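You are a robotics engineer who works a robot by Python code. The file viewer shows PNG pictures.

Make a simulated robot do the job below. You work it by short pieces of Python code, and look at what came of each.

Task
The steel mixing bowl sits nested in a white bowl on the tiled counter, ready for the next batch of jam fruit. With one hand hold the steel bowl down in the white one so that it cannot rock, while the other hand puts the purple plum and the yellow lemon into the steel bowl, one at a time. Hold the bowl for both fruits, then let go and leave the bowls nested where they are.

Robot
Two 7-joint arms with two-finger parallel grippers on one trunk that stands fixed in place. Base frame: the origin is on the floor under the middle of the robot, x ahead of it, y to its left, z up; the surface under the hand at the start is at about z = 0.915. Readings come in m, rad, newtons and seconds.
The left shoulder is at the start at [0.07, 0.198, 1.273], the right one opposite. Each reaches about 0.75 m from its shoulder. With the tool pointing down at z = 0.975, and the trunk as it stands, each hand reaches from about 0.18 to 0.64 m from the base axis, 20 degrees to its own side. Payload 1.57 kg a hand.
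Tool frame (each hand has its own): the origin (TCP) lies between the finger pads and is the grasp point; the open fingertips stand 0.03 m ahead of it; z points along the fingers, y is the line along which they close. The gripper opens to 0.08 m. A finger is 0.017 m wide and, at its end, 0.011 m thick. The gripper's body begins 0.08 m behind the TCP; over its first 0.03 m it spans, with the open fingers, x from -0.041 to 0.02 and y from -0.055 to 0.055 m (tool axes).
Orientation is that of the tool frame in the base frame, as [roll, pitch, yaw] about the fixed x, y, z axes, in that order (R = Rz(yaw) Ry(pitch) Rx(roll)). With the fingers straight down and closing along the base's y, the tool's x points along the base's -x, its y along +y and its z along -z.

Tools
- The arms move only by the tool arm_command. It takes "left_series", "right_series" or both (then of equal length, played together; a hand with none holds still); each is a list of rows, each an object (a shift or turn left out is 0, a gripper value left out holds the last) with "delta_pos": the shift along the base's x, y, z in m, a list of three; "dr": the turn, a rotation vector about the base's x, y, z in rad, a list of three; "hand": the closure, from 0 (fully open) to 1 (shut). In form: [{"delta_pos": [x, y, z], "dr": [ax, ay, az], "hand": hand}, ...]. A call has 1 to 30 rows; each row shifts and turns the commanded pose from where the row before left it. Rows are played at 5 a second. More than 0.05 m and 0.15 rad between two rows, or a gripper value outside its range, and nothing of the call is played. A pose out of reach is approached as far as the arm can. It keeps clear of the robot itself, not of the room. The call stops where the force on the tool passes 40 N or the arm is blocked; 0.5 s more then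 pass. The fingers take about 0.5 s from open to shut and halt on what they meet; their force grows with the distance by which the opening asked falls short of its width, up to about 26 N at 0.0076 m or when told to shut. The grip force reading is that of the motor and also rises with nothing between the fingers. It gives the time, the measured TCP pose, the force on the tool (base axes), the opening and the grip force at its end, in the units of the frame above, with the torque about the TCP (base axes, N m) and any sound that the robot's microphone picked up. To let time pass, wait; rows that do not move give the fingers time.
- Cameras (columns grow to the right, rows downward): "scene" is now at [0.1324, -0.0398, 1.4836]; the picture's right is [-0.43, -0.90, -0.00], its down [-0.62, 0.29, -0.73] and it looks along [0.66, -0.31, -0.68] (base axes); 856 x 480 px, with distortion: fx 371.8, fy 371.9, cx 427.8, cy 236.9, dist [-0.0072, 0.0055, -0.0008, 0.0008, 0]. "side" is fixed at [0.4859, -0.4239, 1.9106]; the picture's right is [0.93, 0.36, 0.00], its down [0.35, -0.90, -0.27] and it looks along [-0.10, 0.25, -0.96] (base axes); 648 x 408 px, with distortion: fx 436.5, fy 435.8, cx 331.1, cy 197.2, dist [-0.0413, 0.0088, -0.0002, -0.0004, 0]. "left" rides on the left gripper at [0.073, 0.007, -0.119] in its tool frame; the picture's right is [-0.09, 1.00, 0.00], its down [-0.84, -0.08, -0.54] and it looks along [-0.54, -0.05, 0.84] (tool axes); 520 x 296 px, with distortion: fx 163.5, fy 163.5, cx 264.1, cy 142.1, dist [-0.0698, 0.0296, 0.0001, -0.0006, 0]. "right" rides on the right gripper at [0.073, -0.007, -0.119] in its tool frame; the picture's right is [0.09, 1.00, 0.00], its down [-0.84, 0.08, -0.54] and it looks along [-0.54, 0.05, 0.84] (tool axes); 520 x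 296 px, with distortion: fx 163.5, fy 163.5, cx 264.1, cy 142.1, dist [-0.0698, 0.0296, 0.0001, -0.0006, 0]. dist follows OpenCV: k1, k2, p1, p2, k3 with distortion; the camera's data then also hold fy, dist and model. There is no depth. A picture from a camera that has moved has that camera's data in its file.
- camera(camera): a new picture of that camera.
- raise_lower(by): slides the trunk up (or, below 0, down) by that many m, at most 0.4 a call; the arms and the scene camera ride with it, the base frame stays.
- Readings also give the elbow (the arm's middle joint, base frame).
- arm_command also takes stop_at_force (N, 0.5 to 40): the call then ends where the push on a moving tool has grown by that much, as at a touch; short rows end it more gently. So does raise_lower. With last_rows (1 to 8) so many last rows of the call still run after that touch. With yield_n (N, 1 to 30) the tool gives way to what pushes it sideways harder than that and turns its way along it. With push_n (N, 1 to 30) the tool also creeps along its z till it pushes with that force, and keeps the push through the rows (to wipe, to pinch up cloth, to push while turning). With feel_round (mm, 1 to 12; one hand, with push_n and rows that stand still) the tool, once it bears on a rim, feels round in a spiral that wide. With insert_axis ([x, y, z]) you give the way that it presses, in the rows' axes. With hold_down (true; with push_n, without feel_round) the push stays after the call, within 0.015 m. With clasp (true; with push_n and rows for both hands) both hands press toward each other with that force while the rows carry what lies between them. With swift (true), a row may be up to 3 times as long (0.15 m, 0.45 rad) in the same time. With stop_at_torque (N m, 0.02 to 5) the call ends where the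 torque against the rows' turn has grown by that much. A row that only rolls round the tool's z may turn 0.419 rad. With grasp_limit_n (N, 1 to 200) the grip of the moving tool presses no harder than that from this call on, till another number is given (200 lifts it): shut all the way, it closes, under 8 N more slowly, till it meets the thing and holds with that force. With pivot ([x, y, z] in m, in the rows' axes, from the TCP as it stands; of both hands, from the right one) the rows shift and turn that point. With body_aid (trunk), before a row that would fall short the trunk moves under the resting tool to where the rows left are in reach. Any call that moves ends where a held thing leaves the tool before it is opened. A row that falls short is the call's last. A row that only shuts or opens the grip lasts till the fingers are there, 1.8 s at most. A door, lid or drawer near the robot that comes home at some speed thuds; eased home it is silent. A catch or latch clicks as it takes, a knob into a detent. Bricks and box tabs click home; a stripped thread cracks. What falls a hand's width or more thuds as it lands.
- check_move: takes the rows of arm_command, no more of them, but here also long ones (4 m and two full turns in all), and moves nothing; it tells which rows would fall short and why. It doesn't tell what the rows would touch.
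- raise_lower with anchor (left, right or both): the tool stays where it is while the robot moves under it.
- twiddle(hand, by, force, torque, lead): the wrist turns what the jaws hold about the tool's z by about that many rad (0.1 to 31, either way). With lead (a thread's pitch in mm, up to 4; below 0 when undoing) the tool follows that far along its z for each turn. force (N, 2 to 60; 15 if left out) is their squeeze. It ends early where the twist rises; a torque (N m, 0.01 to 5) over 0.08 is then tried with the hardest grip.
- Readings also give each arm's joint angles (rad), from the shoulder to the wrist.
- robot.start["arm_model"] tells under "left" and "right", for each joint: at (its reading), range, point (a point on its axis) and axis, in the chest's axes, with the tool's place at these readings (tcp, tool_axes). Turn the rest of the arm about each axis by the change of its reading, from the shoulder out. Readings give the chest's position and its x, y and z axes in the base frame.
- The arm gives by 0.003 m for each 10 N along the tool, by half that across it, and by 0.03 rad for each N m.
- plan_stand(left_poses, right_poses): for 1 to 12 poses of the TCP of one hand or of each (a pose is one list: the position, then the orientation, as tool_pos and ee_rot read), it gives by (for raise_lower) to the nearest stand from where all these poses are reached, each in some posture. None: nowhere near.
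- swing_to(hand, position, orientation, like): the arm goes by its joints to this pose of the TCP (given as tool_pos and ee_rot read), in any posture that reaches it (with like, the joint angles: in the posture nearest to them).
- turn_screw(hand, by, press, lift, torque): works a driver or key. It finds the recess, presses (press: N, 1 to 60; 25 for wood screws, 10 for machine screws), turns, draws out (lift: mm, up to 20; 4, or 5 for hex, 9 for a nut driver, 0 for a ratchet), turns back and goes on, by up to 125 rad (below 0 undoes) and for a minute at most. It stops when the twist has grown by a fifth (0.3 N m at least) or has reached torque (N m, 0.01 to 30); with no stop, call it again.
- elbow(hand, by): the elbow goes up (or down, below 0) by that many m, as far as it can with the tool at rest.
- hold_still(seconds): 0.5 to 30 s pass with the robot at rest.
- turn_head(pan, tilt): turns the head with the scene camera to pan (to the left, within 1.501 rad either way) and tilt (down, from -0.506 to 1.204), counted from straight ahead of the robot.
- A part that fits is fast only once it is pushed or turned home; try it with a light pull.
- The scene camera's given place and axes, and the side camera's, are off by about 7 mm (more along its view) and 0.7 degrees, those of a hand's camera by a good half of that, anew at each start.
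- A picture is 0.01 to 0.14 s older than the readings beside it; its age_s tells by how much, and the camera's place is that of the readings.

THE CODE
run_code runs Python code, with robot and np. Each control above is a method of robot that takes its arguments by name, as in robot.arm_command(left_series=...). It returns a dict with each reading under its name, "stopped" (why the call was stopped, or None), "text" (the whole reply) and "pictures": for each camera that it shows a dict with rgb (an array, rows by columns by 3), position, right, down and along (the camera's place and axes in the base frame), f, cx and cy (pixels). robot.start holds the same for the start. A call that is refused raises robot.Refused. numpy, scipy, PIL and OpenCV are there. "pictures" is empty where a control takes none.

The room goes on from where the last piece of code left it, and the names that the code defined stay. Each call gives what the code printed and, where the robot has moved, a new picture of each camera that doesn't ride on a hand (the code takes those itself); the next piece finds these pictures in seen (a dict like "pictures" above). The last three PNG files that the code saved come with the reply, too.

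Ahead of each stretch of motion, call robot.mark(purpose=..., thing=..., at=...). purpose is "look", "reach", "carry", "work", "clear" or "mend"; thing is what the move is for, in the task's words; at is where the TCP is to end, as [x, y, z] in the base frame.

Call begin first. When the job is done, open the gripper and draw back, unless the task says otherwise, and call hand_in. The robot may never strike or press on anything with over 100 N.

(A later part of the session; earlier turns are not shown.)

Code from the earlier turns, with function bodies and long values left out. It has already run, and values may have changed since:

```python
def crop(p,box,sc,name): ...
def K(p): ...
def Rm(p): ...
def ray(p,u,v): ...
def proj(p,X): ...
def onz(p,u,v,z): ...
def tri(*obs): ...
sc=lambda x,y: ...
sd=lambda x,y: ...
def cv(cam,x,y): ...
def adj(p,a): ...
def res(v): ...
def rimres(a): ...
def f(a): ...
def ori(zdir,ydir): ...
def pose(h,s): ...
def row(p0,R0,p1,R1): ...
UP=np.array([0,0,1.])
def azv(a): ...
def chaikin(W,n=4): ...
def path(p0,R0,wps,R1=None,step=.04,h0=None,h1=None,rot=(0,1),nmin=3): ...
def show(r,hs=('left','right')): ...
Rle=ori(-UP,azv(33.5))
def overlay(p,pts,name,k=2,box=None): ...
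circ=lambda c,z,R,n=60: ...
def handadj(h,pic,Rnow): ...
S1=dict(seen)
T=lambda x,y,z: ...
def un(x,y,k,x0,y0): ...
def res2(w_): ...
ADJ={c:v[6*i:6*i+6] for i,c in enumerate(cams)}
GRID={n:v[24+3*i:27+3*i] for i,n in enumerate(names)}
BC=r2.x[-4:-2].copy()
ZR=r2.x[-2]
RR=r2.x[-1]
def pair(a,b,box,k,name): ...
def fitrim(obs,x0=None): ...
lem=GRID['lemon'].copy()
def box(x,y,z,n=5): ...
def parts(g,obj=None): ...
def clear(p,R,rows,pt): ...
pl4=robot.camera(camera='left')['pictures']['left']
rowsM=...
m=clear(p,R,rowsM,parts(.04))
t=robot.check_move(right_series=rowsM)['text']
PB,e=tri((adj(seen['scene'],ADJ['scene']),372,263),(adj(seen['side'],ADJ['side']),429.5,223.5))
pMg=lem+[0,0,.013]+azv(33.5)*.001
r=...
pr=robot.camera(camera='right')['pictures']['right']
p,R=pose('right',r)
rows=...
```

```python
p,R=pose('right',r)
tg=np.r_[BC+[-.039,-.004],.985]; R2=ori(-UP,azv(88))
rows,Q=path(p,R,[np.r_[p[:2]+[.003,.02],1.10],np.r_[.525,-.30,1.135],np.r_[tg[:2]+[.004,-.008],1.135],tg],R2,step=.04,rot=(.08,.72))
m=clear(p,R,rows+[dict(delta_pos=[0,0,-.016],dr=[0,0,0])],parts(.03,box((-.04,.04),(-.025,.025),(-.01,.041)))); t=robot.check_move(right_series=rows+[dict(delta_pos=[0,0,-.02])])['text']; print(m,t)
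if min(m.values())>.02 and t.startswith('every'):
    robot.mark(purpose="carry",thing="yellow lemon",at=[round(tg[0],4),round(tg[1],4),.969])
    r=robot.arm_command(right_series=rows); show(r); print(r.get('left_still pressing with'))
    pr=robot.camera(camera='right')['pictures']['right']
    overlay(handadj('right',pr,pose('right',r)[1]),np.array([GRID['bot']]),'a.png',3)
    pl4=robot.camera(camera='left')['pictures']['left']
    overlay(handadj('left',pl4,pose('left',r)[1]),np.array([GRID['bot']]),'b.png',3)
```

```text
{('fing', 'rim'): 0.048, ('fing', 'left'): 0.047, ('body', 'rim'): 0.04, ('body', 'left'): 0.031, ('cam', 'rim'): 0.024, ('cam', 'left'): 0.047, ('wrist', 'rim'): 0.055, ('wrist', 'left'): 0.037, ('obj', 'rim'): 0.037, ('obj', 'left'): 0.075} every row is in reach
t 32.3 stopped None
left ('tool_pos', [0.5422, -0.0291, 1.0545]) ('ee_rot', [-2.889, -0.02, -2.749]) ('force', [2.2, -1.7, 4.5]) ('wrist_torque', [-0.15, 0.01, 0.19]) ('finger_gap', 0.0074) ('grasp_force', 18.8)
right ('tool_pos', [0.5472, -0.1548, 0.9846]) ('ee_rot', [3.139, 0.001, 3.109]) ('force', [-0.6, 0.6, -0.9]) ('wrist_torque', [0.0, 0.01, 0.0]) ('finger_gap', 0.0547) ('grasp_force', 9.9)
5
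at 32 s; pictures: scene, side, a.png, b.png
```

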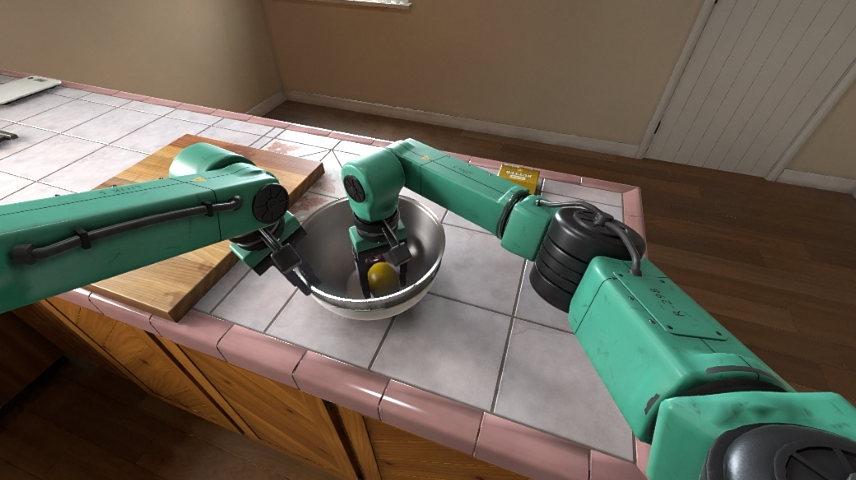

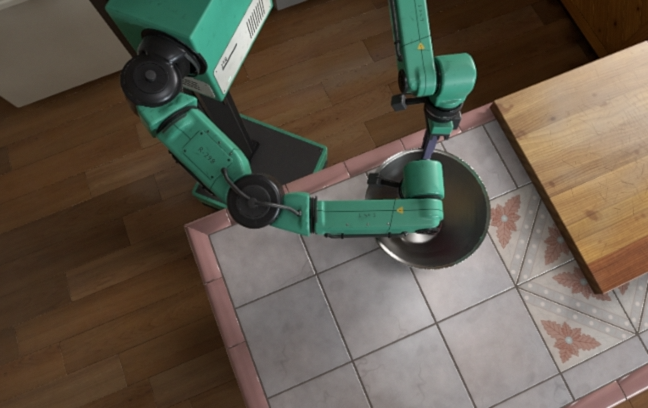

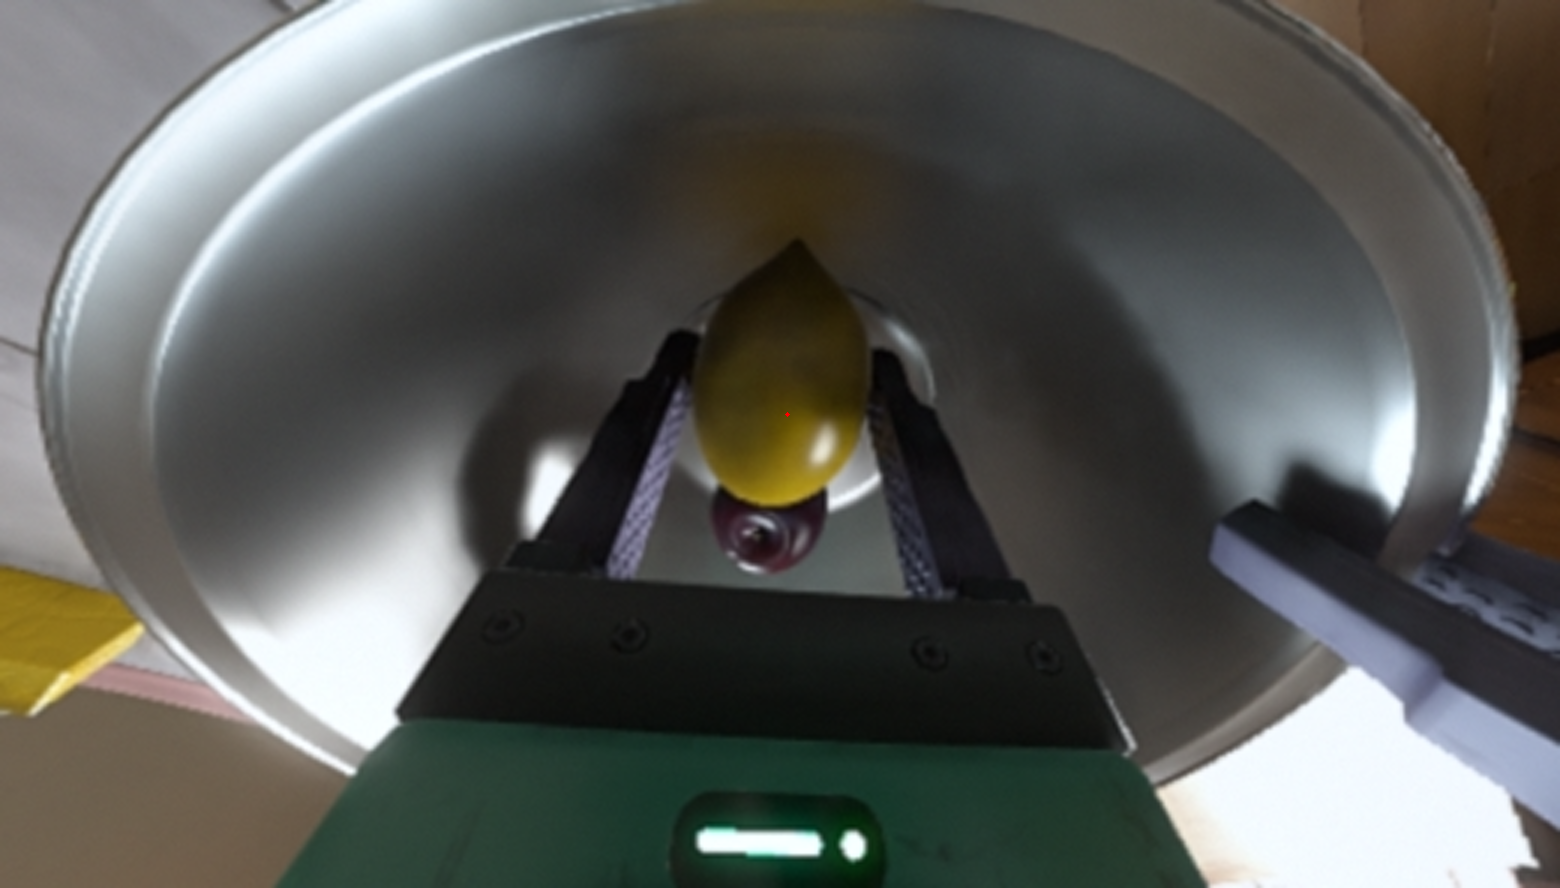

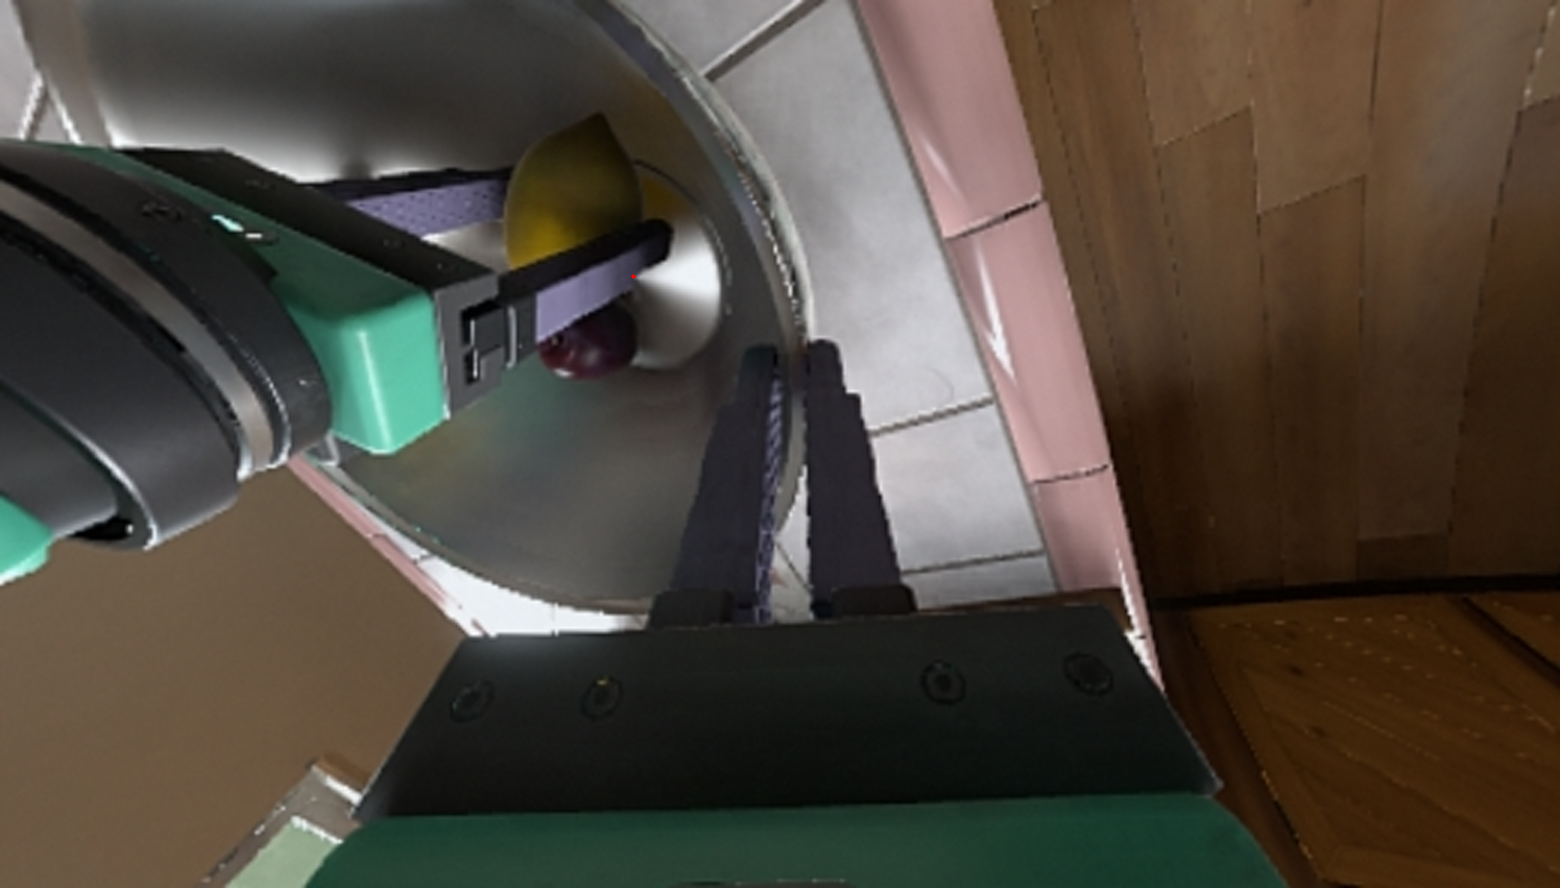

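```python
r=robot.arm_command(right_series=[dict(delta_pos=[0,0,-d]) for d in(.005,.004,.003,.002,.002,.002,.002)],stop_at_force=2); show(r); print(r.get('left_still pressing with'))
pl4=robot.camera(camera='left')['pictures']['left']
overlay(handadj('left',pl4,pose('left',r)[1]),np.array([GRID['bot']]),'b.png',6,(120,20,300,160))
```

```text
t 33.6 stopped stopped in row 4 (right hand): the force on the tool changed by as much as was asked; the commanded pose now lies on the row's line, as far along as the tool got
left ('tool_pos', [0.5422, -0.0291, 1.0545]) ('ee_rot', [-2.887, -0.02, -2.749]) ('force', [2.0, -2.0, 5.5]) ('wrist_torque', [-0.16, 0.02, 0.19]) ('finger_gap', 0.0074) ('grasp_force', 19.5)
right ('tool_pos', [0.5477, -0.1541, 0.9776]) ('ee_rot', [3.14, 0.002, 3.107]) ('force', [0.4, -0.5, -0.9]) ('wrist_torque', [0.0, -0.01, 0.0]) ('finger_gap', 0.0547) ('grasp_force', 9.6)
5
at 34 s; pictures: scene, side, b.png
```

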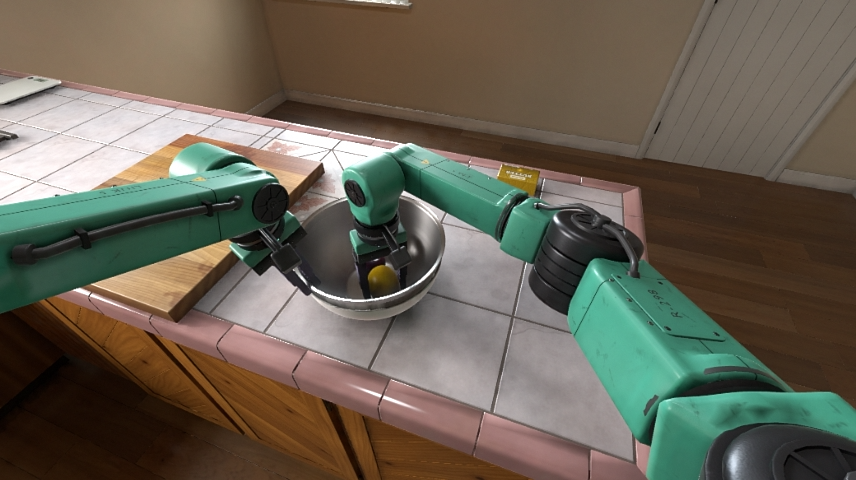

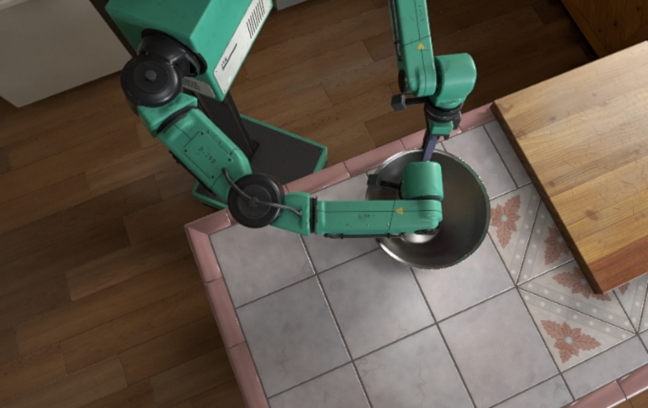

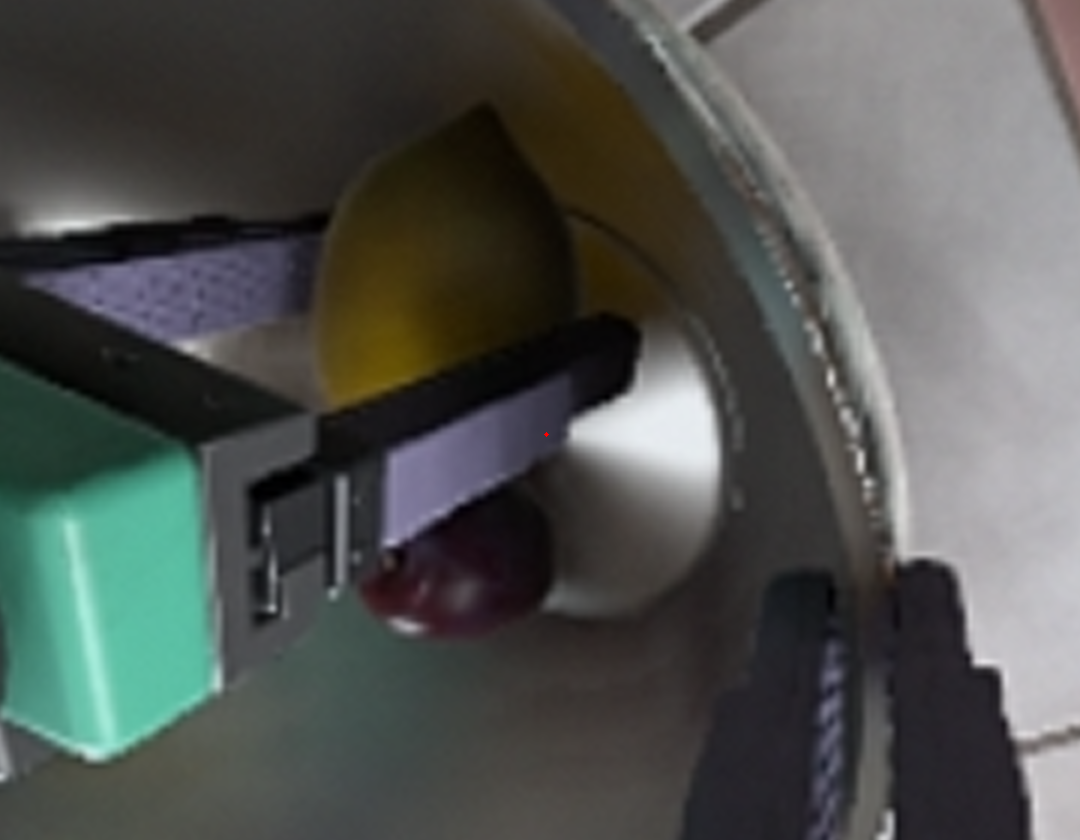

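```python
p,R=pose('right',r)
endR=np.array([.45,-.31,1.16])
rows,Q=path(p,R,[np.r_[p[:2]+[.003,-.008],1.15],endR],ori(-UP,azv(75)),step=.045,h0=.13,h1=0,rot=(.4,1))
for w_ in rows[:4]: w_['hand']=.13
m=clear(p,R,rows,parts(.038)); t=robot.check_move(right_series=rows)['text']; print(m,t)
if min(m.values())>.02 and t.startswith('every'):
    robot.mark(purpose="clear",thing="yellow lemon",at=endR.tolist())
    r=robot.arm_command(right_series=[dict(hand=.13)]); show(r)
    r=robot.arm_command(right_series=rows); show(r); print(r.get('left_still pressing with'),[k for k in r if 'sound' in k])
    pl4=robot.camera(camera='left')['pictures']['left']
    overlay(handadj('left',pl4,pose('left',r)[1]),np.array([GRID['bot']]),'b.png',3)
```

```text
{('fing', 'rim'): 0.045, ('fing', 'left'): 0.039, ('body', 'rim'): 0.041, ('body', 'left'): 0.032, ('cam', 'rim'): 0.035, ('cam', 'left'): 0.048, ('wrist', 'rim'): 0.065, ('wrist', 'left'): 0.037} every row is in reach
t 34.7 stopped None
left ('tool_pos', [0.5422, -0.0291, 1.0545]) ('ee_rot', [-2.887, -0.02, -2.749]) ('force', [2.6, -1.4, 5.1]) ('wrist_torque', [-0.16, 0.0, 0.2]) ('finger_gap', 0.0074) ('grasp_force', 18.4)
right ('tool_pos', [0.5469, -0.1548, 0.9768]) ('ee_rot', [3.136, 0.003, 3.109]) ('force', [0.0, 0.5, 0.5]) ('wrist_torque', [0.05, -0.01, 0.03]) ('finger_gap', 0.0699) ('grasp_force', 0.9)
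t 37.2 stopped None
left ('tool_pos', [0.5421, -0.0293, 1.0545]) ('ee_rot', [-2.887, -0.021, -2.747]) ('force', [1.5, -0.6, 5.7]) ('wrist_torque', [-0.17, -0.03, 0.24]) ('finger_gap', 0.0074) ('grasp_force', 18.9)
right ('tool_pos', [0.4499, -0.3129, 1.1566]) ('ee_rot', [-3.14, 0.0, 2.878]) ('force', [0.1, 1.4, -0.9]) ('wrist_torque', [0.02, -0.02, 0.0]) ('finger_gap', 0.0789) ('grasp_force', 0.0)
5 []
at 37 s; pictures: scene, side, b.png
```

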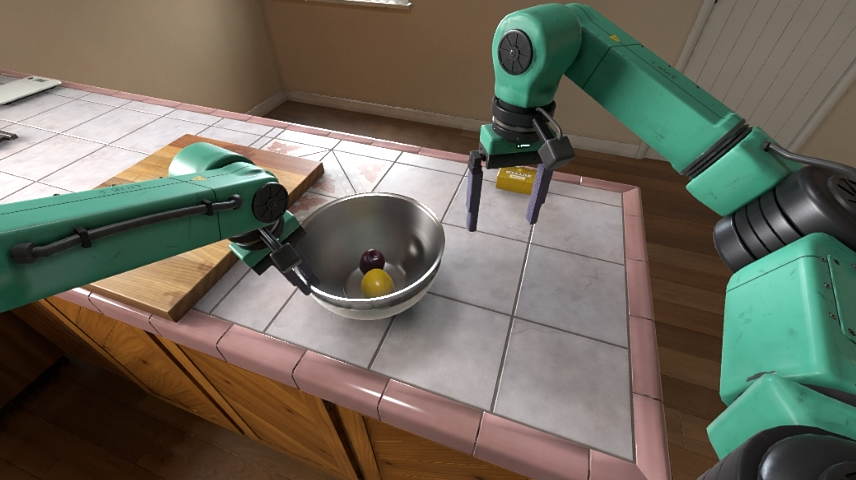

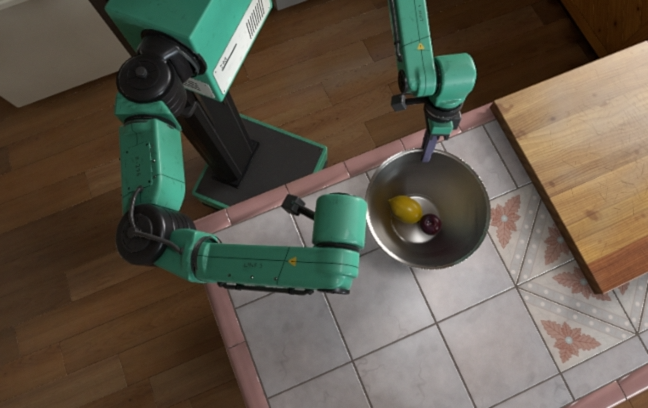

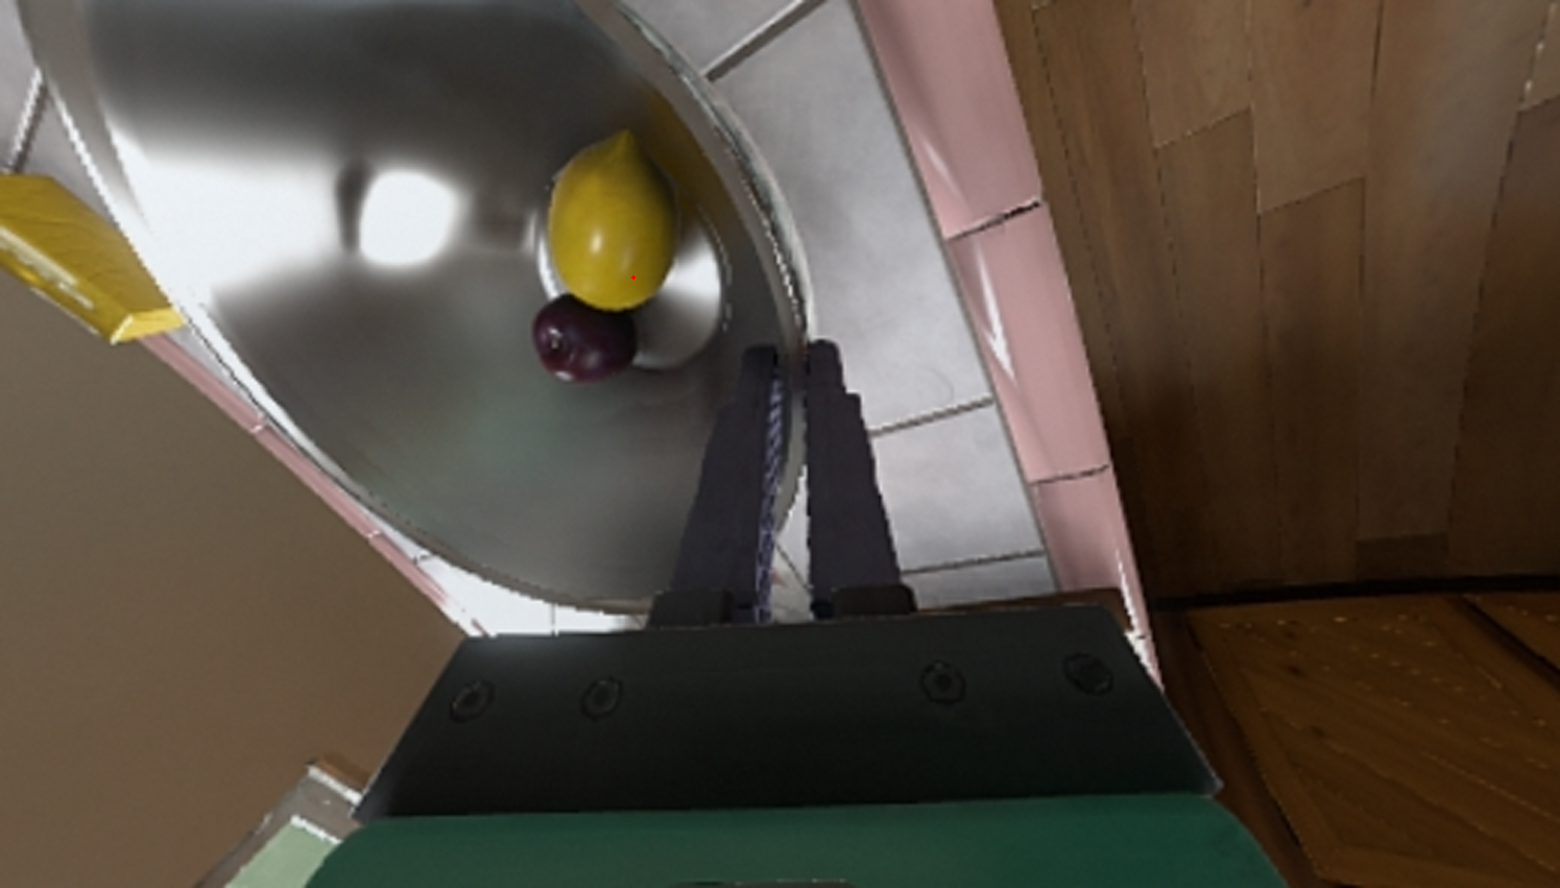

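```python
p,R=pose('left',r); z=R.apply([0,0,1]); endL=np.array([.47,.04,1.18])
rows,Q=path(p,R,[p-z*.095,endL],R,step=.04,h0=.55,h1=0)
t=robot.check_move(left_series=rows)['text']; print(t)
if t.startswith('every'):
    robot.mark(purpose="clear",thing="steel mixing bowl",at=endL.tolist())
    r=robot.arm_command(left_series=[dict(hand=.55)]); show(r,['left'])
    if r['left_finger_gap']>.028:
        r=robot.arm_command(left_series=rows); show(r)
S4={c:robot.camera(camera=c)['pictures'][c] for c in('scene','side')}
pair(S1['scene'],S4['scene'],(280,180,460,330),4,'a.png')
overlay(adj(S4['side'],ADJ['side']),circ(BC,ZR,RR),'c.png',6,(350,135,505,280))
```

```text
every row is in reach
t 37.9 stopped None
left ('tool_pos', [0.5403, -0.03, 1.0508]) ('ee_rot', [-2.896, -0.015, -2.756]) ('force', [-0.6, -0.1, -0.3]) ('wrist_torque', [0.01, -0.01, -0.04]) ('finger_gap', 0.0363) ('grasp_force', 0.0)
t 39.6 stopped None
left ('tool_pos', [0.4699, 0.0402, 1.1769]) ('ee_rot', [-2.897, -0.017, -2.754]) ('force', [-0.3, -0.2, 0.3]) ('wrist_torque', [0.03, -0.03, -0.02]) ('finger_gap', 0.0803) ('grasp_force', 0.1)
right ('tool_pos', [0.4488, -0.3115, 1.1564]) ('ee_rot', [3.141, -0.002, 2.878]) ('force', [0.6, -0.7, -0.1]) ('wrist_torque', [-0.01, 0.01, 0.0]) ('finger_gap', 0.0789) ('grasp_force', 0.2)
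at 40 s; pictures: scene, side, a.png, c.png
```

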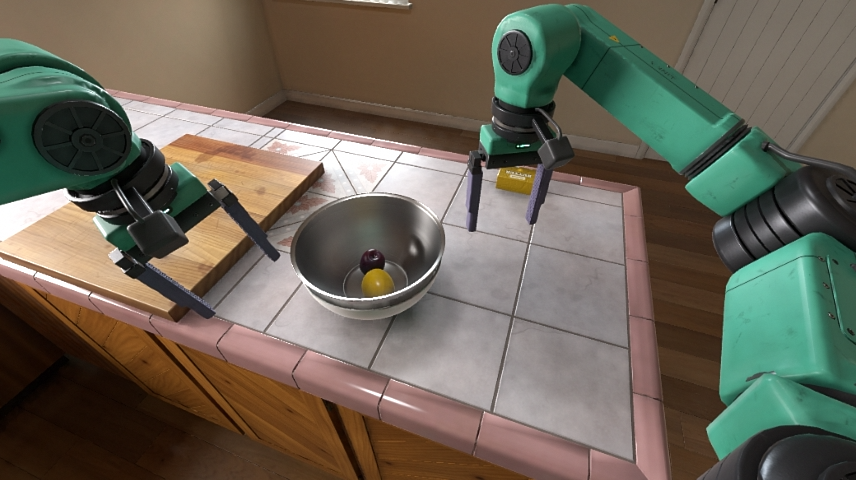

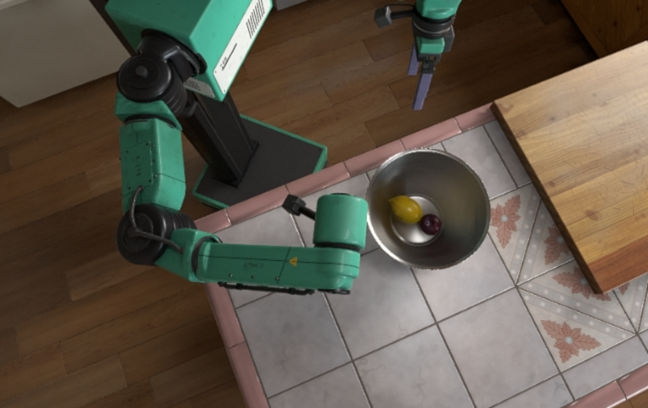

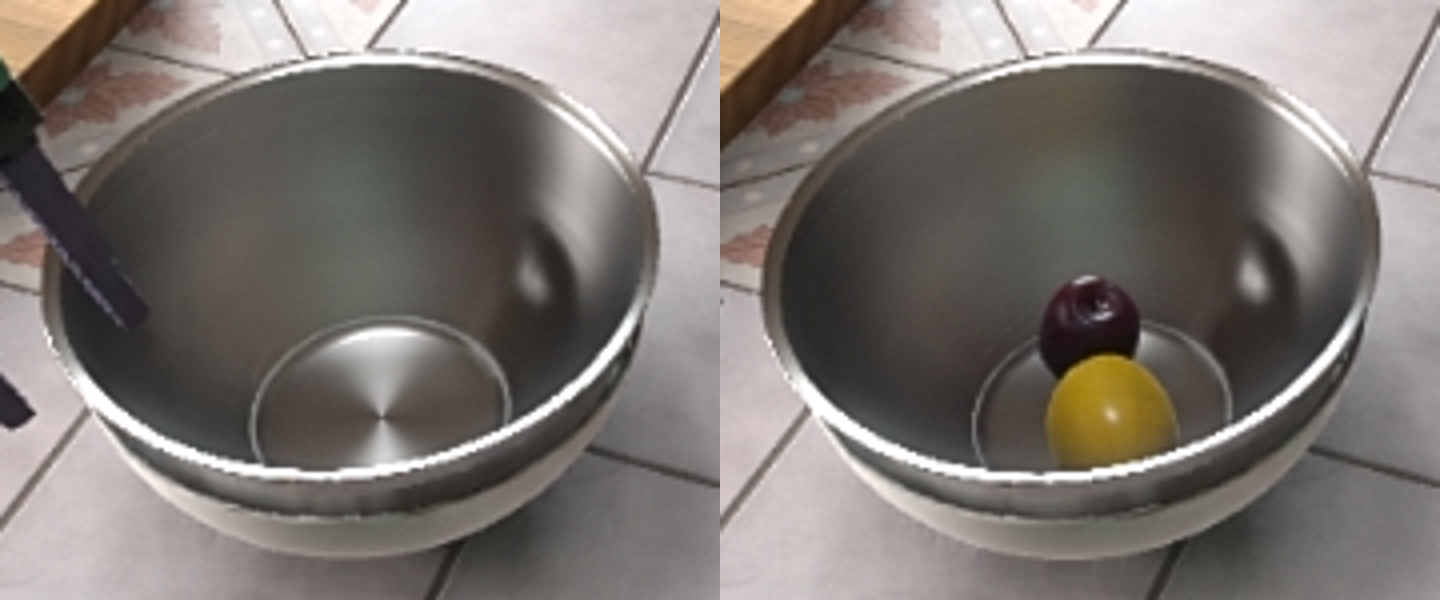

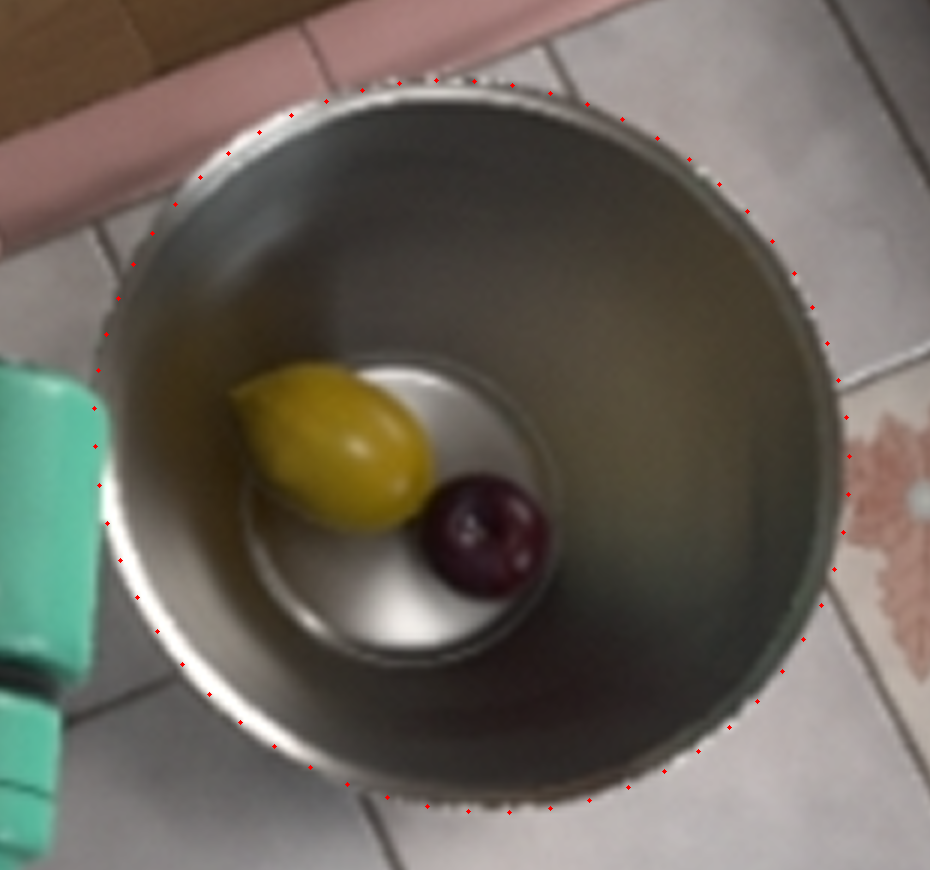

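Request:
hand_in()

```text
Handed in.
```

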